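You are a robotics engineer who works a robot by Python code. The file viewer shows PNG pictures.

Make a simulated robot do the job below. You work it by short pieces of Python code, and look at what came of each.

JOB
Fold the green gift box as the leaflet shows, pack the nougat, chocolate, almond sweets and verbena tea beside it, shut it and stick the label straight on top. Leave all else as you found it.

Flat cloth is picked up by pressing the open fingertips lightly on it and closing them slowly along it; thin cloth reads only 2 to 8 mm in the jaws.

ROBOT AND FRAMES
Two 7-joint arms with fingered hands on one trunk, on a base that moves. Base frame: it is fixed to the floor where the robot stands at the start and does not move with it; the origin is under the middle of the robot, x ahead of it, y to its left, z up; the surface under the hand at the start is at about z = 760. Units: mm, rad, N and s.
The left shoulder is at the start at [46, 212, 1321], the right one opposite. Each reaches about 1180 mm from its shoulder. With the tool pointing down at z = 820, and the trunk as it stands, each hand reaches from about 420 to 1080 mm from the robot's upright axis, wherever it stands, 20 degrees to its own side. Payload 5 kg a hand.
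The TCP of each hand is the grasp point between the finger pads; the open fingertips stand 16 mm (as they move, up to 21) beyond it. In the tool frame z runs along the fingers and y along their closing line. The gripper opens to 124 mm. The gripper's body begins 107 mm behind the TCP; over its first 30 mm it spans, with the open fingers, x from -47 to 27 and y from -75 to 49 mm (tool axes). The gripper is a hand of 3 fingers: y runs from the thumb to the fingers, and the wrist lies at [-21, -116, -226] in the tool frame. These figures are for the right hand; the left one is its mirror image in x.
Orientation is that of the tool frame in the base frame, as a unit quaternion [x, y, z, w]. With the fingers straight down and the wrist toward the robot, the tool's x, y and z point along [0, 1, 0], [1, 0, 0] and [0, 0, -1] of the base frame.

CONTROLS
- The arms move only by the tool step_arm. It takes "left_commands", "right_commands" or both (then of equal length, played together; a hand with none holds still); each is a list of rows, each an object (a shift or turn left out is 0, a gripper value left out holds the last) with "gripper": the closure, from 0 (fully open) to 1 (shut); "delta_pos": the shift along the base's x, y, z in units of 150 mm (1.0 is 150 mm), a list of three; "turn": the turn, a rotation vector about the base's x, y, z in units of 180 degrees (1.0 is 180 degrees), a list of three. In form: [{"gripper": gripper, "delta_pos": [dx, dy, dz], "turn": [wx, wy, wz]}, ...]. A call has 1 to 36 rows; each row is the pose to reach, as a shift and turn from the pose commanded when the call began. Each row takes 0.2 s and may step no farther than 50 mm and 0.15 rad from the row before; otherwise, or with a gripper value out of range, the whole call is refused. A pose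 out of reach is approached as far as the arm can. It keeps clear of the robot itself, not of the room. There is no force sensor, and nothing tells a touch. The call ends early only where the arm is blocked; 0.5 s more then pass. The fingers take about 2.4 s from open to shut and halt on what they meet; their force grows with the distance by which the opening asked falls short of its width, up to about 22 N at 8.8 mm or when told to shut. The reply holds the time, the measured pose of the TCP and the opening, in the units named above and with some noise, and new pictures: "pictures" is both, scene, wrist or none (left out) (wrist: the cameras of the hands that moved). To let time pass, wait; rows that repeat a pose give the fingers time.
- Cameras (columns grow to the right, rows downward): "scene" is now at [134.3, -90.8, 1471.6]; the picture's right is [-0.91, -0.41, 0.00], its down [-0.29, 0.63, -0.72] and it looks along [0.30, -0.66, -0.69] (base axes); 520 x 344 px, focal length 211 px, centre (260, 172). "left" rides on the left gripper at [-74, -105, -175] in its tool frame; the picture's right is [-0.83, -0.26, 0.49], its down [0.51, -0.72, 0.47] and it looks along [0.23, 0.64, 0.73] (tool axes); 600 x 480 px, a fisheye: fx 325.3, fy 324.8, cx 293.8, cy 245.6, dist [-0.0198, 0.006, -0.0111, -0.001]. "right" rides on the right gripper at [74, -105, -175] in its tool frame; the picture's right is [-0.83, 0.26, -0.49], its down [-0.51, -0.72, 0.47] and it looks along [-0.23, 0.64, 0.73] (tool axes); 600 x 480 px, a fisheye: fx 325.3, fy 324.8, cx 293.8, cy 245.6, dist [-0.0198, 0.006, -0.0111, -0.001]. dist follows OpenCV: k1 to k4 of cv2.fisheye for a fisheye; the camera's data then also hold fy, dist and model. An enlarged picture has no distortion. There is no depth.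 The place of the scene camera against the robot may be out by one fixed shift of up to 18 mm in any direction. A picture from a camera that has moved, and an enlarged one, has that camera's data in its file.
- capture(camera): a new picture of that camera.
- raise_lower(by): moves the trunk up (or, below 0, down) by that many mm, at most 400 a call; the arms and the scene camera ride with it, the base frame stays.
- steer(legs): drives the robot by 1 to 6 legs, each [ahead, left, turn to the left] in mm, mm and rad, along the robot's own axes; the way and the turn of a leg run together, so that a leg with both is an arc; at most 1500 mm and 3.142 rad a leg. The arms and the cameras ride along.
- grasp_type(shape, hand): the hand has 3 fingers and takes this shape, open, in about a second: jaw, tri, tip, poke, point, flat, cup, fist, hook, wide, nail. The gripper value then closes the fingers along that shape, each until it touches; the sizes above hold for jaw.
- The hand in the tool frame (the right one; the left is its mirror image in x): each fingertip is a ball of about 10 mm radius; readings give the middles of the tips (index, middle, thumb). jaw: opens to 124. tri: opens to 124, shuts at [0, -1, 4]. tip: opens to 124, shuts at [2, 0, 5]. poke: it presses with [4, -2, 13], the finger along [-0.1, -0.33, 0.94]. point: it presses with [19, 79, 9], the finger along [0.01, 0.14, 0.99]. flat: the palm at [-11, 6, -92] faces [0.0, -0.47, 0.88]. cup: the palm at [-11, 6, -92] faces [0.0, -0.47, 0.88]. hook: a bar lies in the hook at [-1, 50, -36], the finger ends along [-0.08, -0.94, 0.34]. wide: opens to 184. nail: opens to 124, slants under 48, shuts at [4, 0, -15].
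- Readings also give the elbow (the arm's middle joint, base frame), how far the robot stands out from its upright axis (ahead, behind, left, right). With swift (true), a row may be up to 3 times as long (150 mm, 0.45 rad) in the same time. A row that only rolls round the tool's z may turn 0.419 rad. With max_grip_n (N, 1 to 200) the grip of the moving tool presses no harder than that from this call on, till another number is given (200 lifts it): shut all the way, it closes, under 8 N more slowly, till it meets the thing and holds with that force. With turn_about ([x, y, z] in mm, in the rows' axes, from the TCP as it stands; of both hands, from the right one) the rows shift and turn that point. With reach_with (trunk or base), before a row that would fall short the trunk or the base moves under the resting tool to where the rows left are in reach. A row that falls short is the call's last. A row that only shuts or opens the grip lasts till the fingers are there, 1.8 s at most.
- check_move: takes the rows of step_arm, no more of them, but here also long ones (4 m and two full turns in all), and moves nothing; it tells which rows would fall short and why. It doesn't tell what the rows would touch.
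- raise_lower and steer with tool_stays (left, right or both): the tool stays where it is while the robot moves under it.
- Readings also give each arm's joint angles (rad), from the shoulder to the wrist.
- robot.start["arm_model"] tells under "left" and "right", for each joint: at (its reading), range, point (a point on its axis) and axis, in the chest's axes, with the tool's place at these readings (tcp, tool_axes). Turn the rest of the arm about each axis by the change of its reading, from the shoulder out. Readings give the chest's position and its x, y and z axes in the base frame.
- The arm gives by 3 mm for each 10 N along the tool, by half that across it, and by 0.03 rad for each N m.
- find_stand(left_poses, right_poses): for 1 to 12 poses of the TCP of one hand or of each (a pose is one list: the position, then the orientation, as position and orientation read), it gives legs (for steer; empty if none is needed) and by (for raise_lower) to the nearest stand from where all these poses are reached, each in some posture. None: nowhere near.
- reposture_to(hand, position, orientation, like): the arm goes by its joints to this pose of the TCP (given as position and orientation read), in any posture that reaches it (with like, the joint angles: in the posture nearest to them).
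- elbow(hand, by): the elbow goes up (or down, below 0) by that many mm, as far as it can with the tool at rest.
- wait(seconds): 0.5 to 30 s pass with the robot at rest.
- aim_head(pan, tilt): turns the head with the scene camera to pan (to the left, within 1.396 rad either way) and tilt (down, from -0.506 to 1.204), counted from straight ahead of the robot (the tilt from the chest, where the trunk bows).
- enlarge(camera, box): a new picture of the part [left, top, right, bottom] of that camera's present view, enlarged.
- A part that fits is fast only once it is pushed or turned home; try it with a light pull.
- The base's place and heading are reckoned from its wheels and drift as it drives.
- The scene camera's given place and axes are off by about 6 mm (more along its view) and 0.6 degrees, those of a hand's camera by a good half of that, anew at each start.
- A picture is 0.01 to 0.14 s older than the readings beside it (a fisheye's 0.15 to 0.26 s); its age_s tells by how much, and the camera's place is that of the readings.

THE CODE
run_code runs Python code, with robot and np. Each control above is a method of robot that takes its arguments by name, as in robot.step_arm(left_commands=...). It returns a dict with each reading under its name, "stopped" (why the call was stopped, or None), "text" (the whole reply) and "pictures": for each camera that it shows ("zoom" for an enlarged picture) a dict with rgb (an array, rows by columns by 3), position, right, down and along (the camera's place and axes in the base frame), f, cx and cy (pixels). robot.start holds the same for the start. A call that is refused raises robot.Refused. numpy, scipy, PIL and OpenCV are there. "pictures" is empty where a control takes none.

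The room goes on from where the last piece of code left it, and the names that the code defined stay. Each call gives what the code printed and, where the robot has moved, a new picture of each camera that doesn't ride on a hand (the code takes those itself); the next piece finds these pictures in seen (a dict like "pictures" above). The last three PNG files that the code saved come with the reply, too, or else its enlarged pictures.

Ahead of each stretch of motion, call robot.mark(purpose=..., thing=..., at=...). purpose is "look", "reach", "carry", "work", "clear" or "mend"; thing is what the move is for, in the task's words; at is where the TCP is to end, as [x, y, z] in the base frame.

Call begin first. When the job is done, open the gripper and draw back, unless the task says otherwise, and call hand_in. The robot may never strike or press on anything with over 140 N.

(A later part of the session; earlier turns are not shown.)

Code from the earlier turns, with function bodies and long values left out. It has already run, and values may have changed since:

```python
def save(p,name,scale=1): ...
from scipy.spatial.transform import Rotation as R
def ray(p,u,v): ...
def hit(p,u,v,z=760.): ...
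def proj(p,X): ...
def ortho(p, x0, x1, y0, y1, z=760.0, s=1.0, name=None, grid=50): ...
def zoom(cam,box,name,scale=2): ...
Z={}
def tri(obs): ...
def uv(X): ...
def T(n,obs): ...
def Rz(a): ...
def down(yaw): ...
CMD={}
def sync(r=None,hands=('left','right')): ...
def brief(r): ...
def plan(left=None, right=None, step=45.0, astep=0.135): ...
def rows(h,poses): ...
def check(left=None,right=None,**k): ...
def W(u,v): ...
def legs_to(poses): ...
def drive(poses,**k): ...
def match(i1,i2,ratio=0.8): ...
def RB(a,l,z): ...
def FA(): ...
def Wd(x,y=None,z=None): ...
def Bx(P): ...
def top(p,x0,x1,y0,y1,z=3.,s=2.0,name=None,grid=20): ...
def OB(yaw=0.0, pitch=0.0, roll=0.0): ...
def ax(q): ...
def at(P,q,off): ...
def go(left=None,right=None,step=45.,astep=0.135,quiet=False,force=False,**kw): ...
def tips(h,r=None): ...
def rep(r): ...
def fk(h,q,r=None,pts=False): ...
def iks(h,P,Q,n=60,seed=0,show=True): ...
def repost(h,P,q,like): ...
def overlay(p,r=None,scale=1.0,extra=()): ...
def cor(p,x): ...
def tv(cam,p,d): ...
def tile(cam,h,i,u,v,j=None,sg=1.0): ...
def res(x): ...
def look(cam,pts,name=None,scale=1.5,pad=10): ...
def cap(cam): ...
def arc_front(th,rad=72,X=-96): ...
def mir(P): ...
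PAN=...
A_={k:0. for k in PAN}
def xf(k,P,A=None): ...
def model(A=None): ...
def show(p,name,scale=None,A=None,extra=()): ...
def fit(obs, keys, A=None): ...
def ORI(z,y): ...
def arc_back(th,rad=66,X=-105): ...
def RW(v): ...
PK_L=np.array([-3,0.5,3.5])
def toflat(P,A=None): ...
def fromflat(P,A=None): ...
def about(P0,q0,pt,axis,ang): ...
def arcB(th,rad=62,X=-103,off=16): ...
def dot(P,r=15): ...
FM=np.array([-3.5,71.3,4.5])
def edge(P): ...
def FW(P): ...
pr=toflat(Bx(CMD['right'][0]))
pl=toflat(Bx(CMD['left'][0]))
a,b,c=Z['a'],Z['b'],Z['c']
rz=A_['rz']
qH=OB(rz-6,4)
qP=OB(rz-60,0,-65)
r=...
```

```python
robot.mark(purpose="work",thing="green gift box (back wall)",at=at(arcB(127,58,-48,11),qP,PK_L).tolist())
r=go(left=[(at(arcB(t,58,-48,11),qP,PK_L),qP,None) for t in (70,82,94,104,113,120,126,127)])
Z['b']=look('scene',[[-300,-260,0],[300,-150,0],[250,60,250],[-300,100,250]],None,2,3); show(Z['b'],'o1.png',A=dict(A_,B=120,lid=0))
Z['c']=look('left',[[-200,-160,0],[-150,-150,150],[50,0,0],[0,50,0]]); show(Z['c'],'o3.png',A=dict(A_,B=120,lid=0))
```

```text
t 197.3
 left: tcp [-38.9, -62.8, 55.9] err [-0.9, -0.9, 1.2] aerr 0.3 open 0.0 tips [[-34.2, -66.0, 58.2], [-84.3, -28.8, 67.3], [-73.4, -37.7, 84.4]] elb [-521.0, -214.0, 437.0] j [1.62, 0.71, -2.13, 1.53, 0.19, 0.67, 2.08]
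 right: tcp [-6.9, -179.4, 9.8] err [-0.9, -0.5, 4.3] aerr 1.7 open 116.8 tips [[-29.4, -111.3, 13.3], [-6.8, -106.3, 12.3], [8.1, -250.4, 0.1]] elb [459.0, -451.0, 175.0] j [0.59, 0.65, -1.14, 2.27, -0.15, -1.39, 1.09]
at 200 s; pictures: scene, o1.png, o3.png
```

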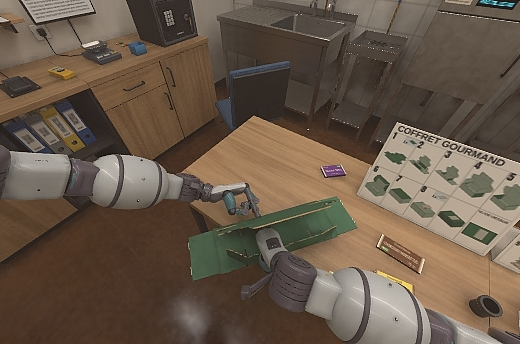

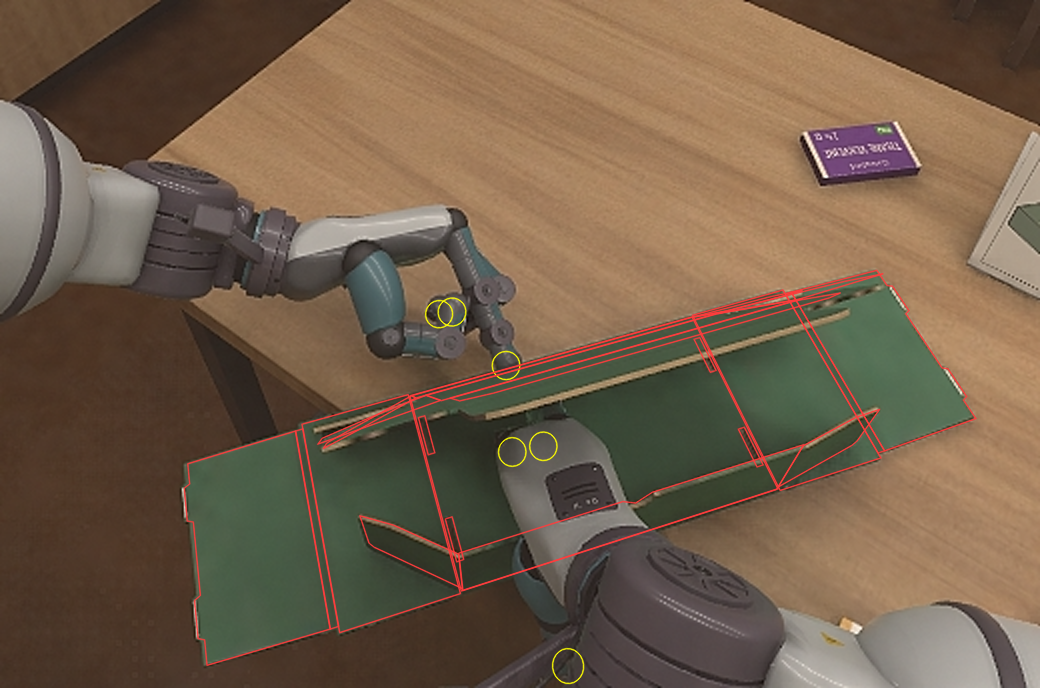

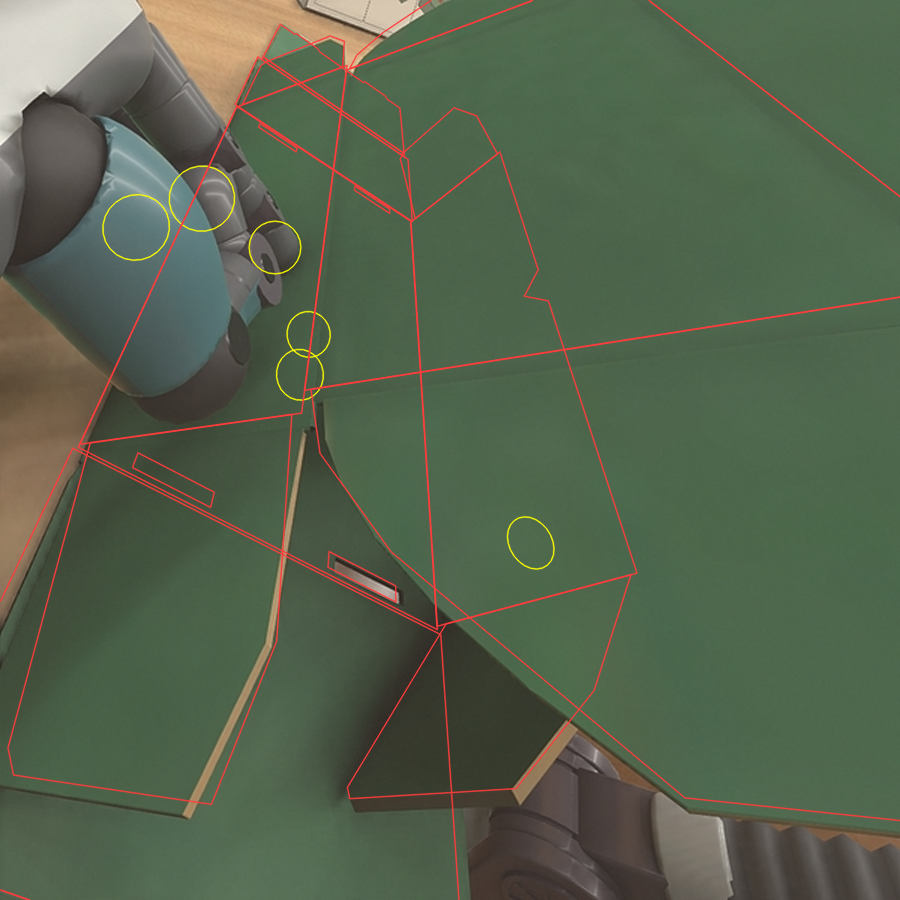

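```python
robot.mark(purpose="reach",thing="green gift box (left ears)",at=FW([-160,12,34]).tolist())
qEL=OB(rz,0,-40)
r=go(left=[(at(arcB(105,58,-50,11),qP,PK_L),qP,None),(at(arcB(82,56,-55,11),qP,PK_L),qP,None),(at(fromflat([-110,125,50]),qP,PK_L),qP,None),(at(fromflat([-230,115,50]),OB(rz-35,0,-58),PK_L),OB(rz-35,0,-58),None),(FW([-240,30,55]),OB(rz-8,0,-45),None)],
     right=[None,None,(at(fromflat([-40,3,24]),qH,FM),qH,0.0),(at(fromflat([15,3,24]),qH,FM),qH,0.0),(at(fromflat([15,3,6]),qH,FM),qH,0.0)],step=40,quiet=True)
r=robot.grasp_type(shape='jaw',hand='left'); rep(r)
Z['b']=look('scene',[[-300,-260,0],[300,-150,0],[250,60,250],[-300,100,250]],None,2,3); show(Z['b'],'o1.png',A=dict(A_,B=88,lid=0))
Z['c']=look('left',[[-200,60,0],[-150,-240,0],[50,-220,100],[0,0,150]]); show(Z['c'],'o3.png',A=dict(A_,B=88,lid=0))
```

```text
t 205.9
 left: tcp [-211.5, -144.2, 55.1] err [-0.4, -2.0, 0.1] aerr 0.2 open 117.7 tips [[-212.9, -78.7, 55.7], [-229.2, -77.8, 40.1], [-195.7, -211.3, 52.1]] elb [-654.0, -583.0, 347.0] j [0.16, 1.16, -0.58, 2.2, 0.18, -0.39, 1.72]
 right: tcp [50.9, -160.1, 14.7] err [-0.2, 0.4, 9.2] aerr 0.7 open 114.1 tips [[28.1, -92.0, 15.2], [52.5, -86.4, 14.6], [66.1, -231.9, 9.6]] elb [509.0, -448.0, 216.0] j [0.61, 0.77, -1.08, 2.28, -0.0, -1.31, 1.07]
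at 209 s; pictures: scene, o1.png, o3.png
```

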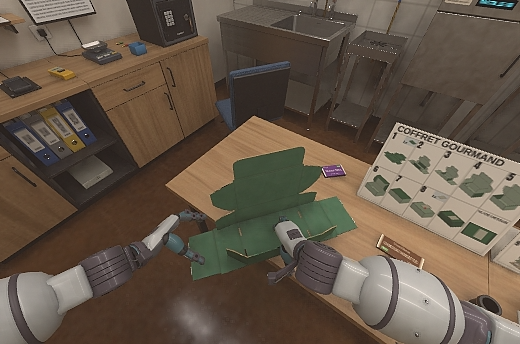

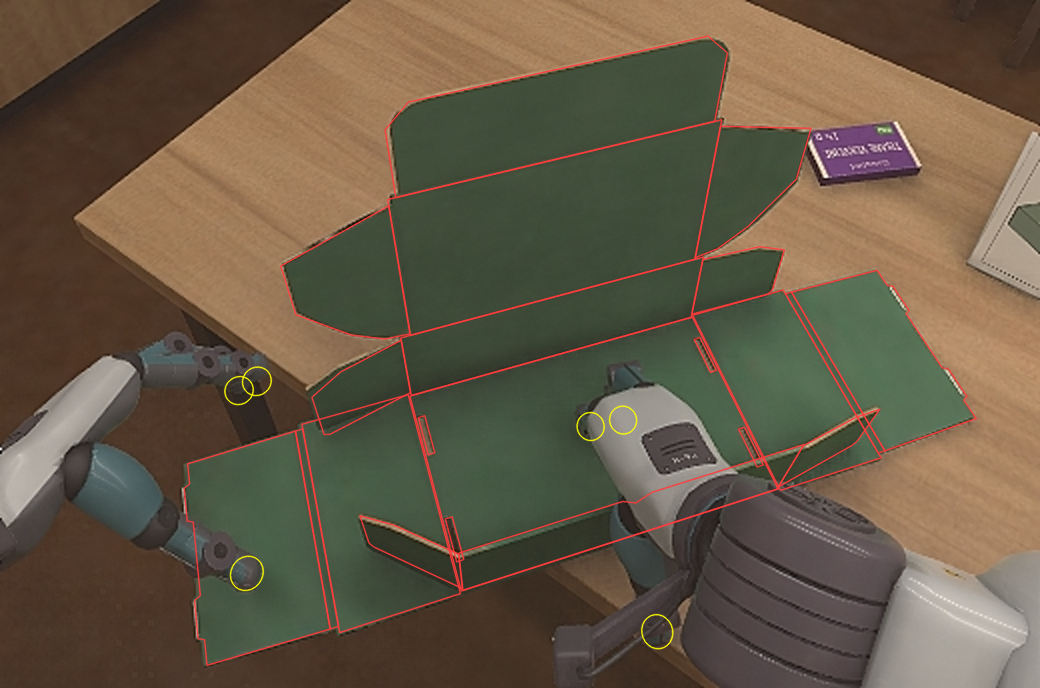

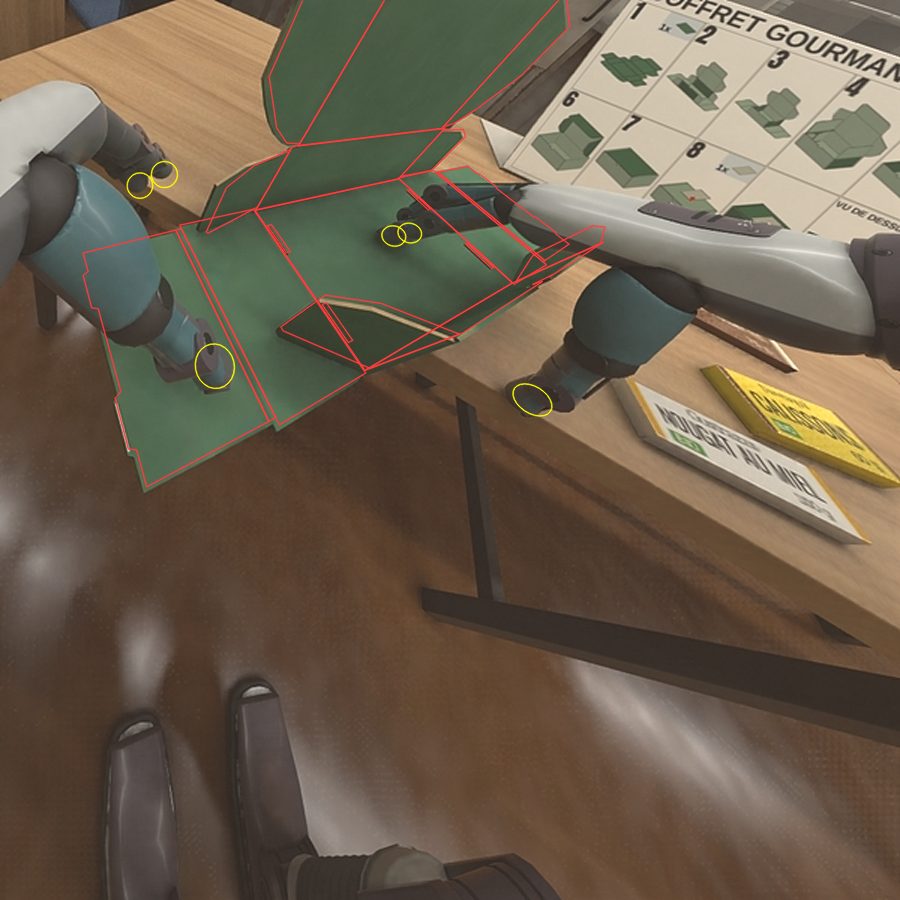

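```python
A_.update(B=88,lid=0,eBL=8)
qH=OB(rz-6,-2.5)
r=go(right=[(at(fromflat([15,3,7]),qH,FM),qH,0.0,2)],left=[(FW([-205,14,38]),qEL,0),(FW([-160,14,35]),qEL,0,3)])
print(toflat(tips('left')).round(),toflat(tips('right')).round())
Z['c']=look('left',[[-200,0,0],[-150,-240,0],[0,-200,100],[0,0,100]]); show(Z['c'],'o3.png')
Z['b']=look('scene',[[-250,-260,0],[100,-200,0],[100,0,150],[-250,50,150]],None,2,3); show(Z['b'],'o1.png')
```

```text
t 212.5
 left: tcp [-130.9, -134.0, 35.6] err [-0.9, -1.0, 0.6] aerr 0.2 open 116.9 tips [[-143.3, -65.1, 38.4], [-160.9, -68.9, 22.8], [-107.4, -202.0, 34.5]] elb [-580.0, -588.0, 238.0] j [0.21, 0.87, -0.64, 2.25, 0.0, -0.78, 1.69]
 right: tcp [49.8, -159.1, 20.3] err [-1.2, 1.0, 5.7] aerr 1.5 open 119.2 tips [[27.0, -91.2, 15.3], [51.8, -86.4, 13.6], [65.2, -230.5, 19.0]] elb [503.0, -430.0, 217.0] j [0.65, 0.76, -1.06, 2.28, 0.11, -1.38, 1.04]
[[-152.   83.   38.]
 [-170.   84.   23.]
 [-160.  -59.   35.]] [[   2.    6.   15.]
 [  27.    3.   14.]
 [  -4. -139.   19.]]
at 215 s; pictures: scene, o3.png, o1.png
```

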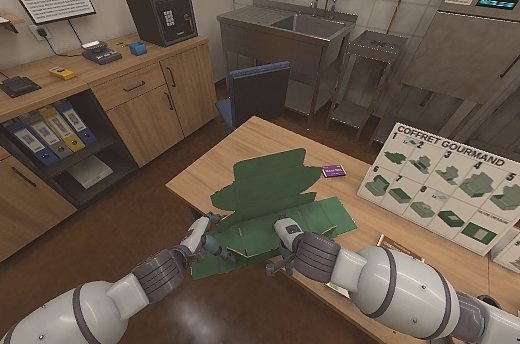

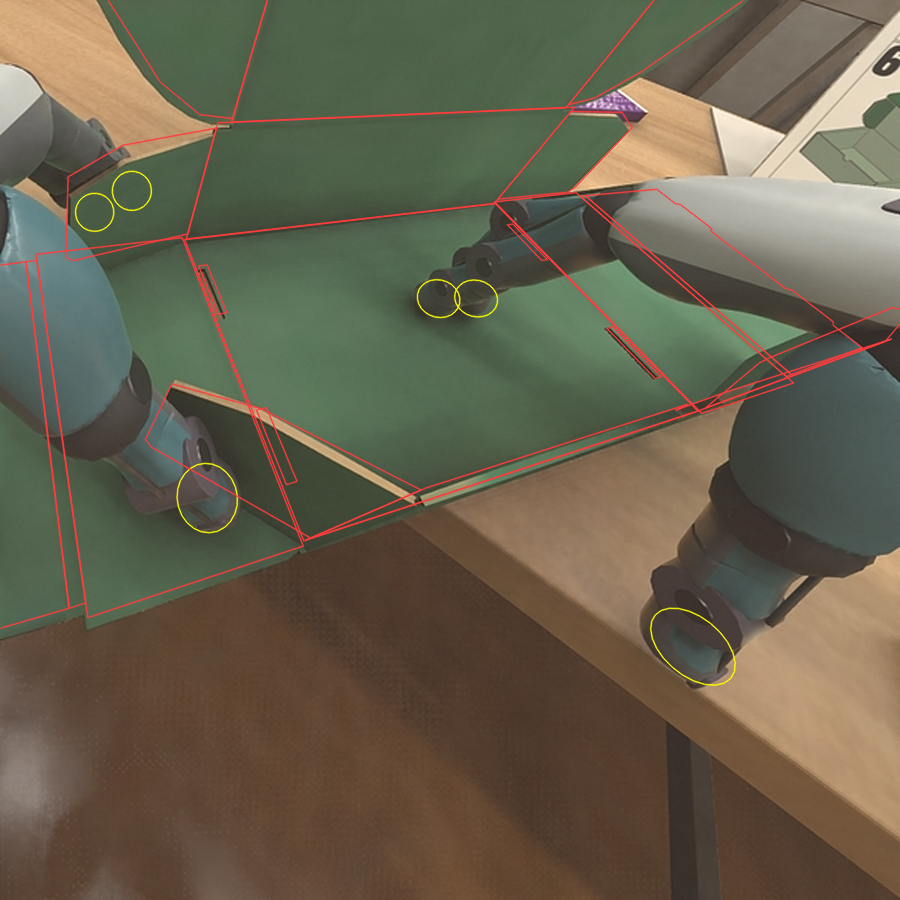

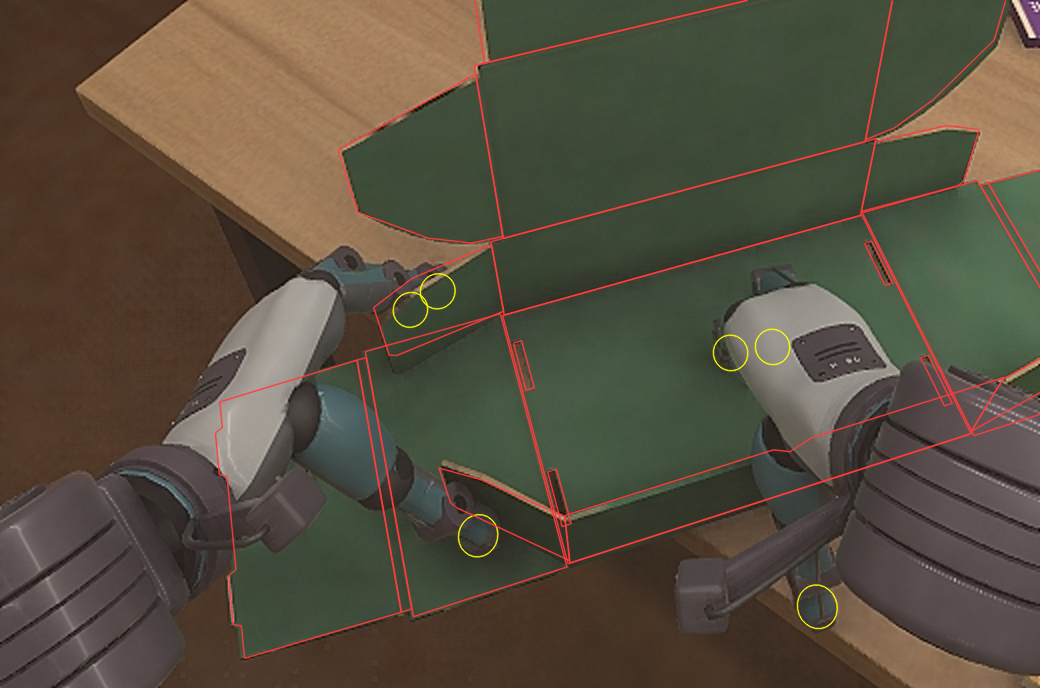

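```python
p=cap('left'); show(p,'a.png')
pts=[fromflat([x,y,z]) for x in(-300,200) for y in(-100,100) for z in (0,120)]
p2=look('scene',pts); show(p2,'b.png',scale=2)
p3=cap('right'); show(p3,'c.png')
print(toflat(tips('left')),toflat(tips('right')))
print(PAN)
```

```text
[[-151.84426588   82.60418748   38.36012291]
 [-169.71301831   84.43177311   22.78907229]
 [-159.54937076  -58.6904946    34.53073974]] [[   2.31792416    5.69152895   15.34930347]
 [  27.3492756     2.6931775    13.56567415]
 [  -3.99008654 -138.60730739   19.04995636]]
{'base': (None, [(-118, -75.5), (118, -75.5), (118, 75.5), (-118, 75.5)], None, None), 'F': ('base', [(-117, -75.5), (117, -75.5), (117, -157), (10, -157), (0, -146), (-10, -157), (-117, -157)], (0, -75.5), (-1, 0)), 'B': ('base', [(-117, 75.5), (117, 75.5), (117, 156), (-117, 156)], (0, 75.5), (1, 0)), 'lid': ('B', [(-110, 156), (110, 156), (110, 304), (-110, 304)], (0, 156), (1, 0)), 'tuck': ('lid', [(-105, 304), (105, 304), (105, 362), (90, 379), (-90, 379), (-105, 362)], (0, 304), (1, 0)), 'eFR': ('F', [(117, -80), (184, -80), (187.6, -84), (187.6, -139.5), (162, -153), (117, -155)], (117, 0), (0, -1)), 'eBR': ('B', [(117, 80), (184, 80), (188, 84), (188, 138), (164, 151), (117, 153)], (117, 0), (0, -1)), 'dR': ('lid', [(110, 158), (128, 162), (150, 180), (181, 222), (181, 274), (110, 298)], (110, 0), (0, -1)), 'SR': ('base', [(119, -77), (201, -77), (201, 77), (119, 77)], (119, 0), (0, -1)), 'PR': ('SR', [(201, -73), (206.5, -73), (206.5, 73), (201, 73)], (201, 0), (0, -1)), 'IR': ('PR', [(206.5, -73), (286, -71), (286, -55), (290, -53), (290, -28), (286, -26), (286, 26), (290, 28), (290, 53), (286, 55), (286, 71), (206.5, 73)], (206.5, 0), (0, -1)), 'eFL': ('F', [(-117, -80), (-184, -80), (-187.6, -84), (-187.6, -139.5), (-162,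 -153), (-117, -155)], (-117, 0), (0, 1)), 'eBL': ('B', [(-117, 80), (-184, 80), (-188, 84), (-188, 138), (-164, 151), (-117, 153)], (-117, 0), (0, 1)), 'dL': ('lid', [(-110, 158), (-128, 162), (-150, 180), (-181, 222), (-181, 274), (-110, 298)], (-110, 0), (0, 1)), 'SL': ('base', [(-119, -77), (-201, -77), (-201, 77), (-119, 77)], (-119, 0), (0, 1)), 'PL': ('SL', [(-201, -73), (-206.5, -73), (-206.5, 73), (-201, 73)], (-201, 0), (0, 1)), 'IL': ('PL', [(-206.5, -73), (-286, -71), (-286, -55), (-290, -53), (-290, -28), (-286, -26), (-286, 26), (-290, 28), (-290, 53), (-286, 55), (-286, 71), (-206.5, 73)], (-206.5, 0), (0, 1))}
at 219 s; pictures: a.png, b.png, c.png
```

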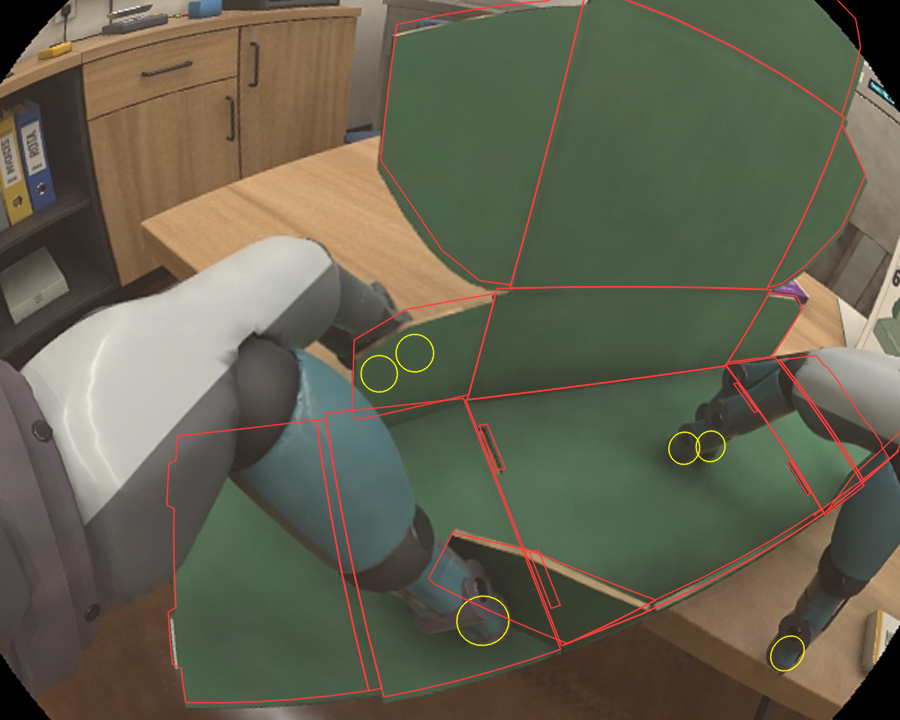

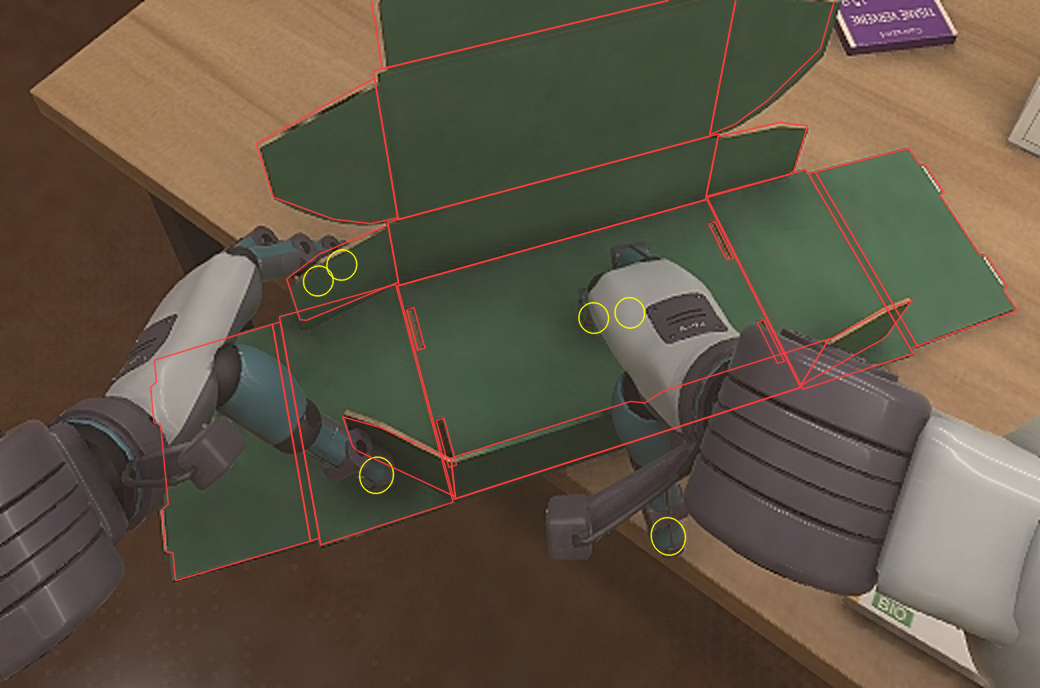

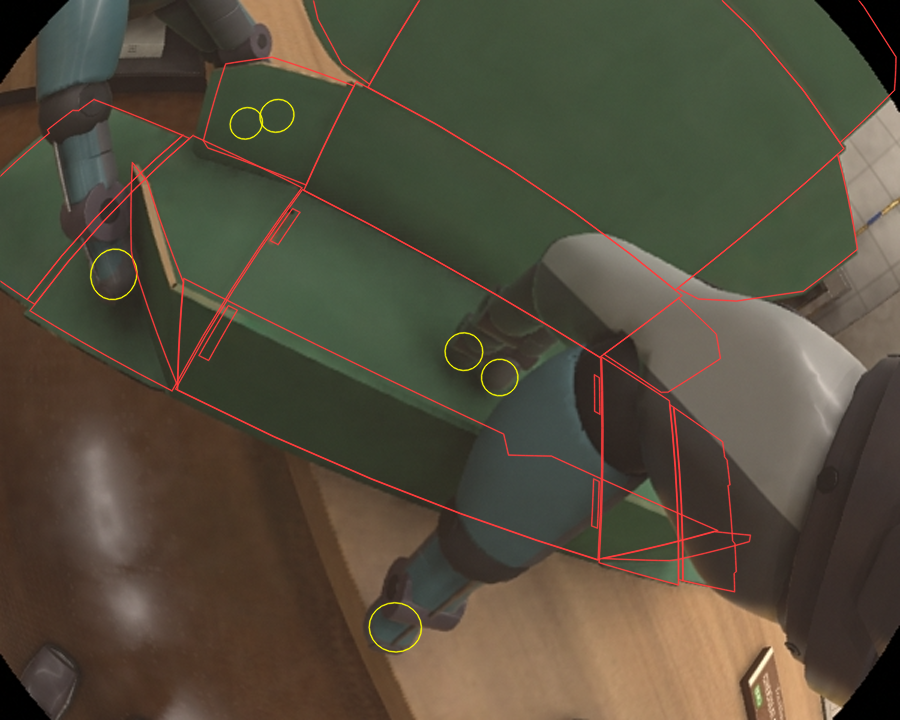

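```python
rz=A_['rz']
robot.mark(purpose="work",thing="left ears of the gift box",at=FW([-97,0,35]).tolist())
qE2=OB(rz,0,-40)
go(left=[(FW([-157,2,35]),qE2,0.58,7),(FW([-140,0,35]),qE2,0.64,2)],max_grip_n=30)
p=cap('left'); p2=look('scene',pts); p3=cap('right')
A1=dict(A_); A1.update(eFL=75,eBL=75)
show(p,'a.png',A=A1); show(p2,'b.png',scale=2,A=A1); show(p3,'c.png',A=A1)
print(toflat(tips('left')))
```

```text
t 222.3
 left: tcp [-109.6, -141.5, 34.9] err [-2.9, -1.3, -0.1] aerr 0.4 open 40.5 tips [[-110.5, -111.0, 36.8], [-126.5, -117.7, 22.1], [-98.8, -165.4, 32.9]] elb [-559.0, -591.0, 217.0] j [0.2, 0.82, -0.66, 2.26, -0.03, -0.82, 1.68]
 right: tcp [50.9, -158.8, 19.1] err [-0.1, 1.4, 4.5] aerr 1.6 open 119.5 tips [[28.4, -90.7, 14.3], [51.8, -84.4, 14.0], [66.0, -230.2, 17.7]] elb [502.0, -433.0, 217.0] j [0.65, 0.76, -1.06, 2.28, 0.1, -1.38, 1.04]
[[-134.6878387    28.95696248   36.84902476]
 [-151.97673809   27.42489779   22.14097474]
 [-140.16198021  -26.45649305   32.9218475 ]]
at 223 s; pictures: scene, a.png, b.png, c.png
```

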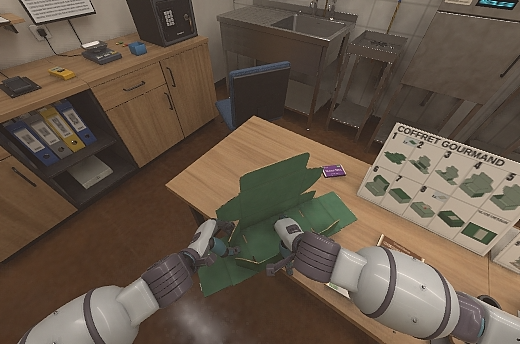

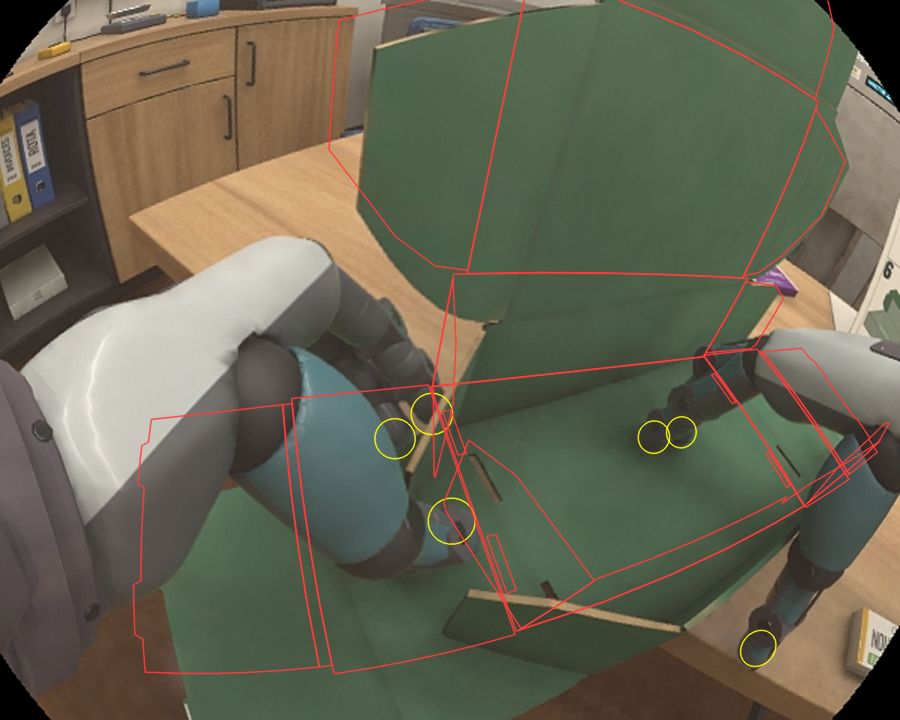

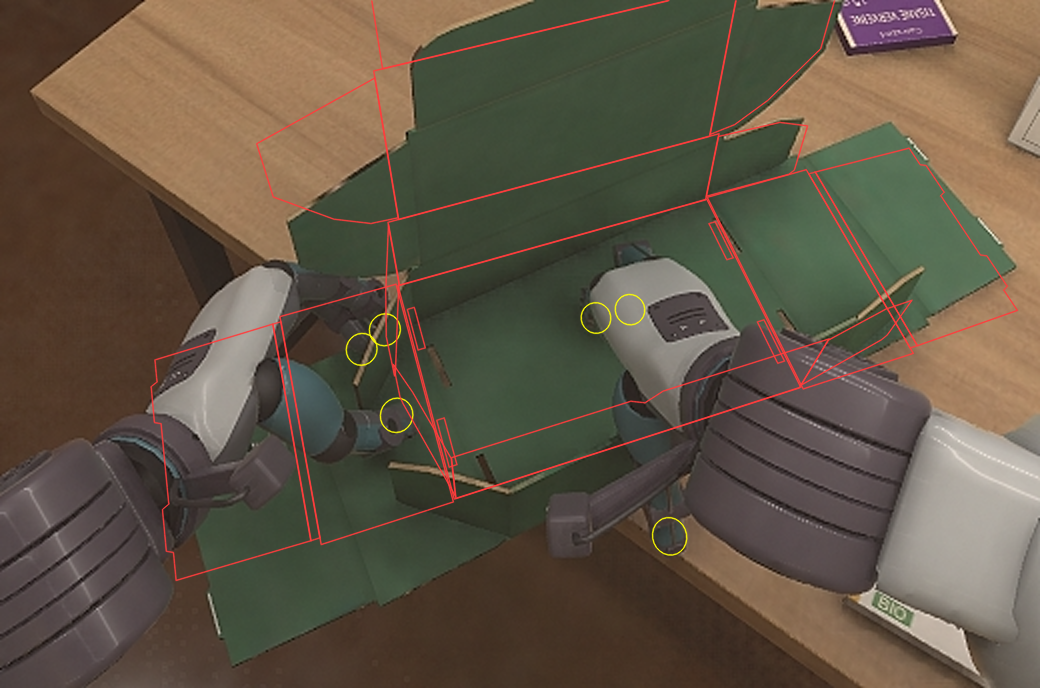

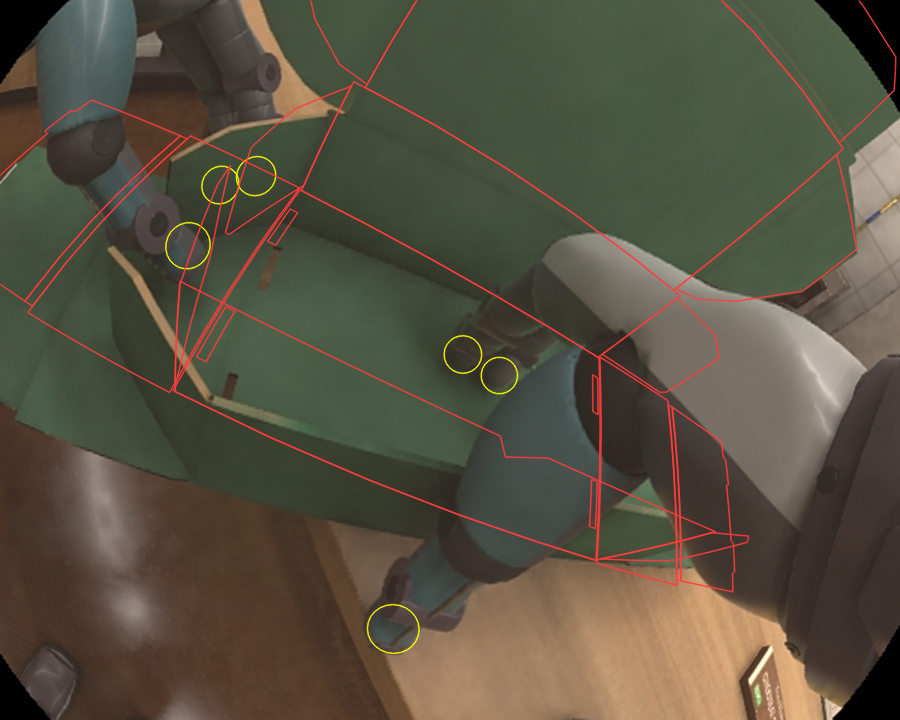

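```python
obs=[(p2,2,(234,665),'IL',(-286,-71)),(p2,2,(1015,267),'IR',(286,-71)),(p2,2,(891,123),'IR',(286,71)),(p2,2,(379,605),'SL',(-201,-77)),(p3,1.5,(16,417),'SL',(-201,-77)),(p,1.5,(162,591),'IL',(-286,71))]
A1=dict(A_); fit(obs[:3],['x','y','rz'],A1)
A1.update(eFL=41,eBL=40)
fit([(p2,2,(511,491),'F',(-117,-157)),(p,1.5,(683,629),'F',(-117,-157)),(p3,1.5,(211,399),'F',(-117,-157))],['F'],A1)
fit([(p2,2,(411,131),'lid',(-110,304)),(p3,1.5,(330,113),'B',(-117,156))],['B'],A1)
fit([(p2,2,(390,466),'eFL',(-187.6,-139.5)),(p,1.5,(470,593),'eFL',(-187.6,-139.5)),(p3,1.5,(111,250),'eFL',(-187.6,-139.5))],['eFL'],A1)
fit([(p2,2,(357,385),'eBL',(-188,138)),(p,1.5,(410,472),'eBL',(-188,138)),(p3,1.5,(173,161),'eBL',(-188,138))],['eBL'],A1)
show(p,'a.png',A=A1); show(p2,'b.png',scale=2,A=A1); show(p3,'c.png',A=A1)
A_.update(A1); print(toflat(tips('left')),toflat(tips('right')))
```

```text
{'x': 42.7, 'y': -106.7, 'rz': 26.1} res [1.1 1.8 1.4]
{'F': 88.7} res [1.7 2.  0.5]
{'B': 92.4} res [6.1 1.7]
{'eFL': 41.2} res [1.  0.9 1.7]
{'eBL': 43.0} res [0.5 2.7 1.8]
[[-139.48491812   63.58604828   36.84902476]
 [-156.81428467   64.55883778   22.14097474]
 [-152.8793141     9.5378528    32.9218475 ]] [[  -5.79259201   20.60817988   14.2795836 ]
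 [  18.02873528   16.05030574   14.03432945]
 [ -33.43828377 -121.16448363   17.72452307]]
at 223 s; pictures: a.png, b.png, c.png
```

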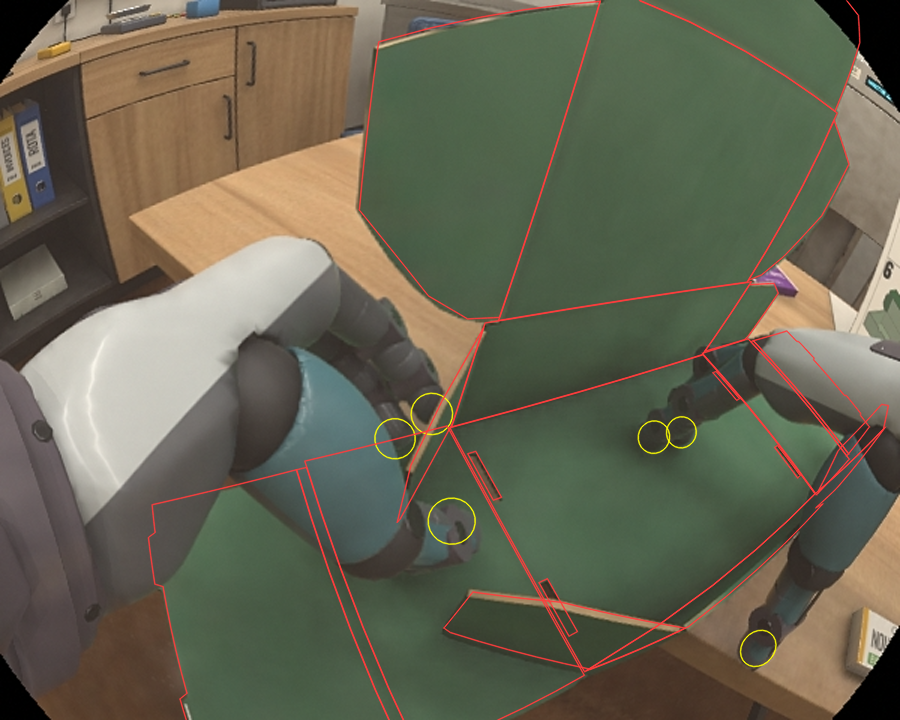

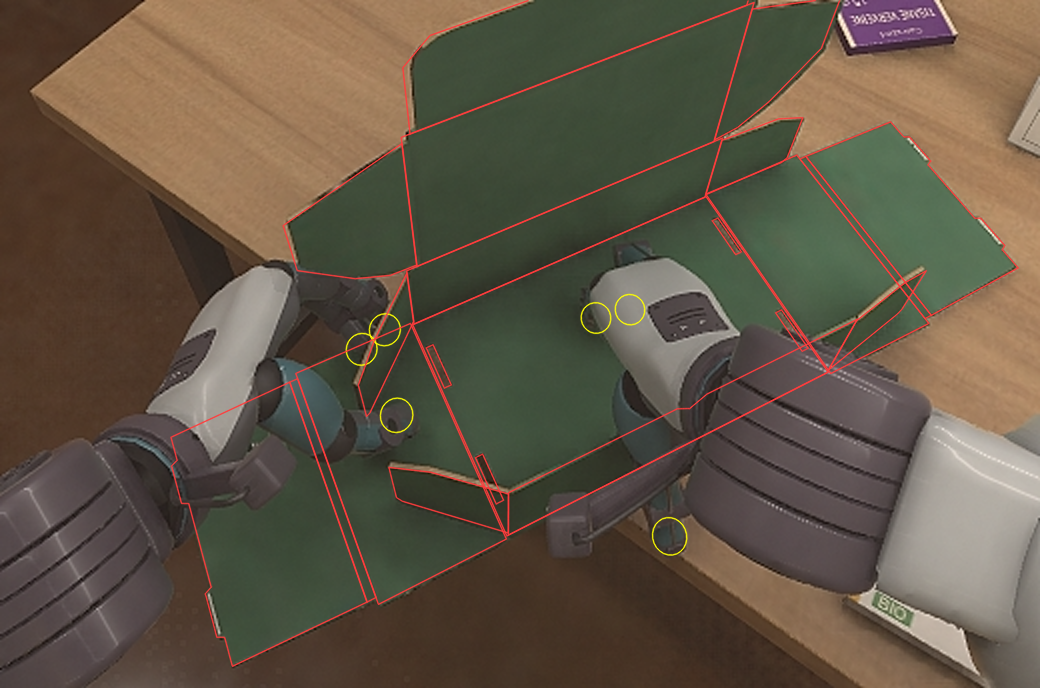

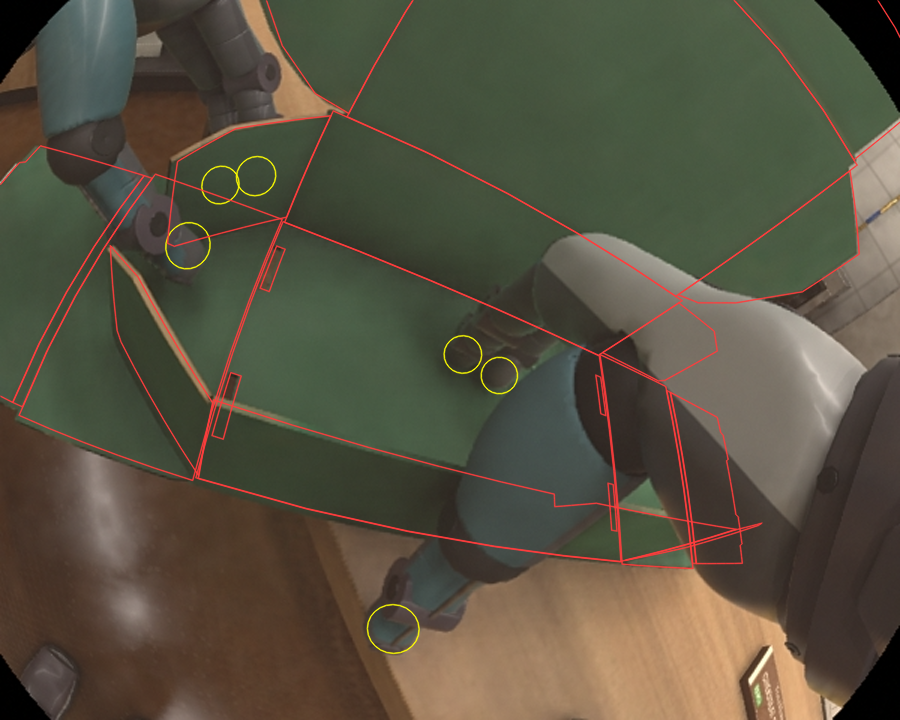

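```python
def gfor(d): return float(np.clip((141.3-d)/134,0,1))
def earpose(ix,th,z=35,roll=-40,sgn=1):
    # left hand: index and thumb ball centres in flat xy
    ix=np.array(ix,float); th=np.array(th,float); v=ix-th; L=np.linalg.norm(v); ox=8.5*np.cos(np.radians(roll))
    d=np.sqrt(L*L-ox*ox); yaw=np.degrees(np.arctan2(-v[0],v[1]))+sgn*np.degrees(np.arctan2(ox,d))
    u=np.array([-np.sin(np.radians(yaw)),np.cos(np.radians(yaw))]); c=th+u*(d/2+1)
    return (FW([c[0],c[1],z]),OB(A_['rz']+yaw,0,roll),gfor(d))
P0,q0=CMD['right']; fm=P0+q0.apply(FM); qH=q0*R.from_rotvec([np.radians(2),0,0]); PH=fm-qH.apply(FM)-[0,0,6.5]
print((qH.apply([0,-72,0])-q0.apply([0,-72,0])).round(1))
robot.mark(purpose="mend",thing="left ears of the gift box",at=FW([-165,8,35]).tolist())
Lw=[earpose((-166,66),(-190,-8))+(3,),earpose((-168,74),(-192,-56))+(5,),earpose((-164,68),(-165,-54))+(4,)]
go(left=Lw,right=[(PH,qH,0.,3),(PH,qH,0.,5),(PH,qH,0.,4)])
p=cap('left'); p2=look('scene',pts); p3=cap('right')
A1=dict(A_); A1.update(eBL=20,B=90)
show(p,'a.png',A=A1); show(p2,'b.png',scale=2,A=A1); show(p3,'c.png',A=A1)
print(toflat(tips('left')),toflat(tips('right')),Lw[-1][2])
```

```text
[-0.1 -0.1  2.5]
t 226.4
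 left: tcp [-110.9, -176.2, 35.0] err [0.5, -2.7, 0.0] aerr 0.1 open 106.7 tips [[-132.7, -117.6, 36.3], [-148.8, -124.5, 20.8], [-78.8, -230.4, 31.5]] elb [-523.0, -652.0, 191.0] j [0.04, 0.71, -0.6, 2.33, -0.26, -0.96, 1.78]
 right: tcp [51.0, -157.7, 19.6] err [0.0, 2.1, 9.0] aerr 3.2 open 117.8 tips [[28.4, -89.8, 14.3], [51.1, -84.0, 12.7], [66.2, -229.2, 18.7]] elb [497.0, -431.0, 218.0] j [0.65, 0.75, -1.06, 2.28, 0.12, -1.39, 1.03]
[[-162.30425782   67.35032815   36.30821106]
 [-179.79652996   68.25284006   20.83320258]
 [-163.51134112  -57.63485796   31.47745508]] [[  -5.41264212   21.48076119   14.32889543]
 [  17.51513812   16.64558503   12.71707515]
 [ -32.81681627 -120.31401595   18.67543617]] 0.1452968823839936
at 226 s; pictures: scene, a.png, b.png, c.png
```

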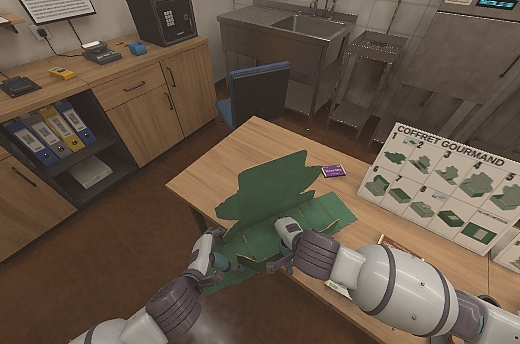

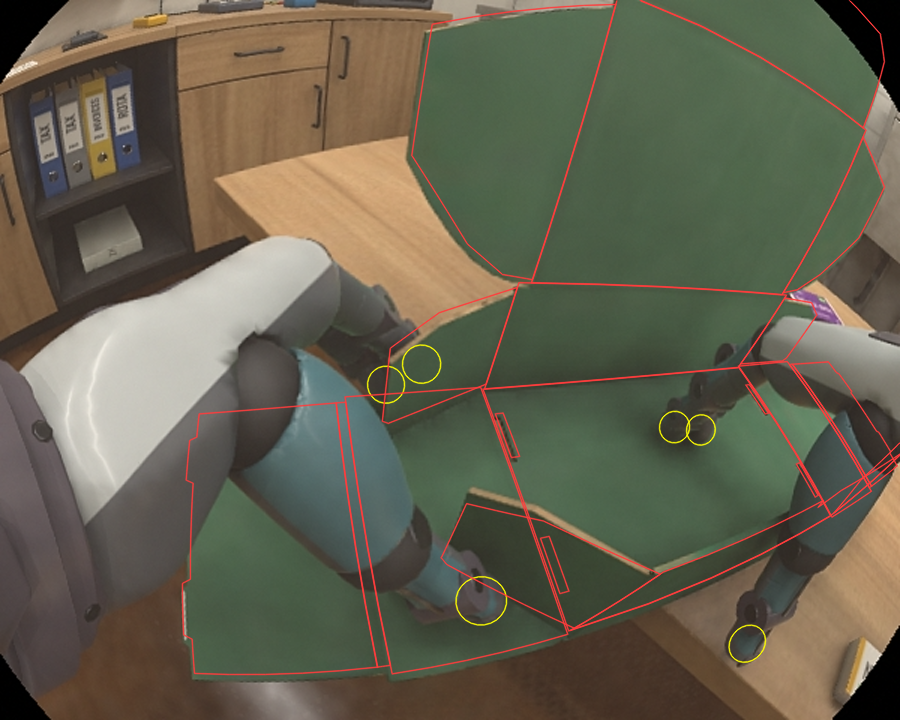

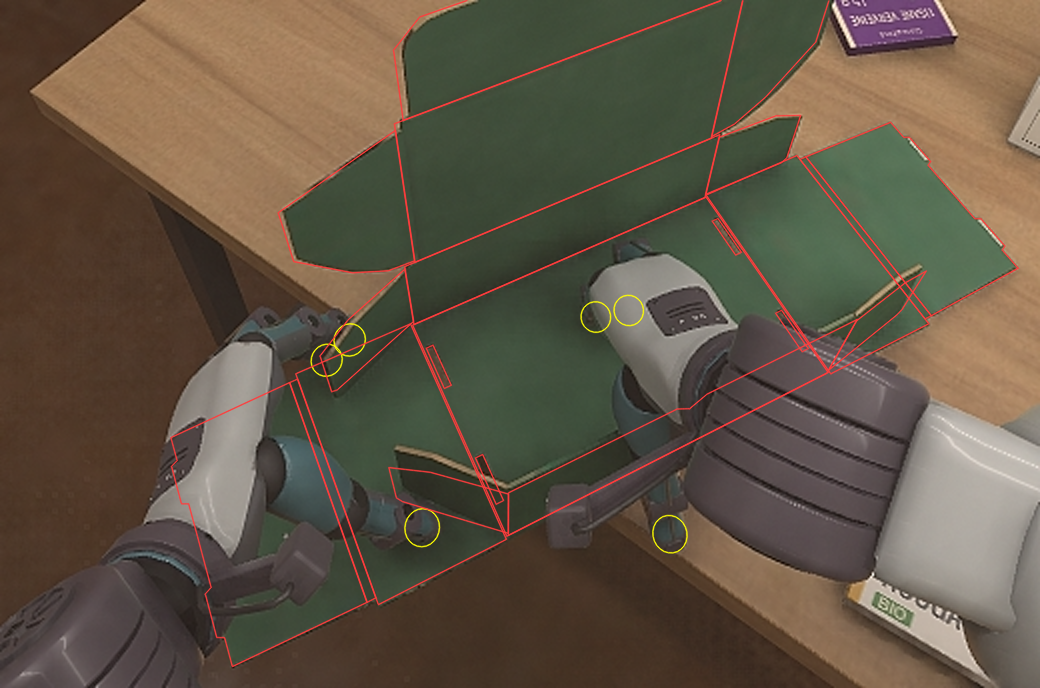

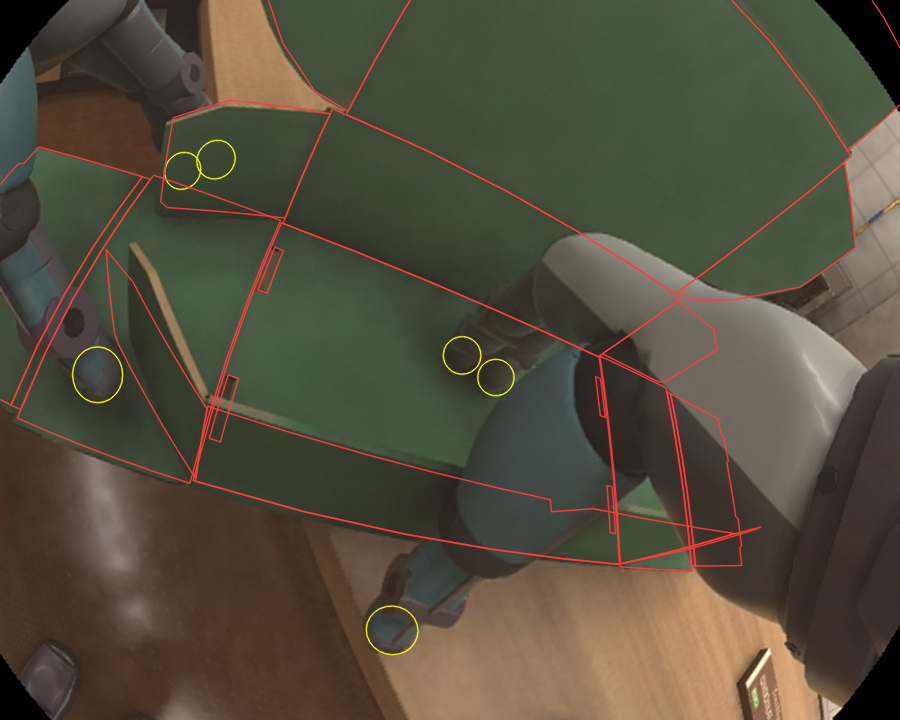

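```python
def arc(th,r=53,zz=35):
    ph=np.radians(th-12.5); return (-117-r*np.cos(ph),75.5-r*np.sin(ph))
def both(th,r=53): 
    x,y=arc(th,r); return earpose((x,y),(x,-y),z=34)
robot.mark(purpose="work",thing="left ears of the gift box",at=FW([-97,0,34]).tolist())
Lw=[earpose((-165,48),(-163,-49),z=34)+(3,)]+[both(t)+(1,) for t in (50,57,64,71,78)]+[both(80)+(1,)]
go(left=Lw)
p=cap('left'); p2=look('scene',pts); p3=cap('right')
A1=dict(A_); A1.update(eBL=80,eFL=80,B=90,F=90)
show(p,'a.png',A=A1); show(p2,'b.png',scale=2,A=A1); show(p3,'c.png',A=A1)
print(toflat(tips('left')),toflat(tips('right')),Lw[-1][2],arc(80))
```

```text
t 228.7
 left: tcp [-85.4, -168.7, 32.5] err [-1.6, -0.7, -1.5] aerr 0.4 open 66.8 tips [[-105.7, -120.3, 33.6], [-114.0, -140.5, 19.2], [-62.5, -199.7, 27.9]] elb [-479.0, -657.0, 161.0] j [0.05, 0.6, -0.63, 2.32, -0.36, -1.05, 1.79]
 right: tcp [50.9, -157.4, 19.7] err [-0.1, 2.4, 9.1] aerr 3.0 open 119.8 tips [[28.4, -89.4, 14.1], [51.1, -83.7, 12.5], [65.9, -228.9, 19.1]] elb [502.0, -430.0, 215.0] j [0.65, 0.75, -1.06, 2.28, 0.12, -1.39, 1.03]
[[-139.25077717   53.12602778   33.61867437]
 [-155.62307947   38.54717989   19.22197644]
 [-135.35735097  -37.2051055    27.93469747]] [[  -5.25125007   21.79822658   14.10999964]
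 [  17.66713772   16.91691852   12.50365814]
 [ -32.89367995 -119.92911921   19.09954118]] 0.6614343917875717 (np.float64(-137.28222191534977), np.float64(26.534384776901803))
at 229 s; pictures: scene, a.png, b.png, c.png
```

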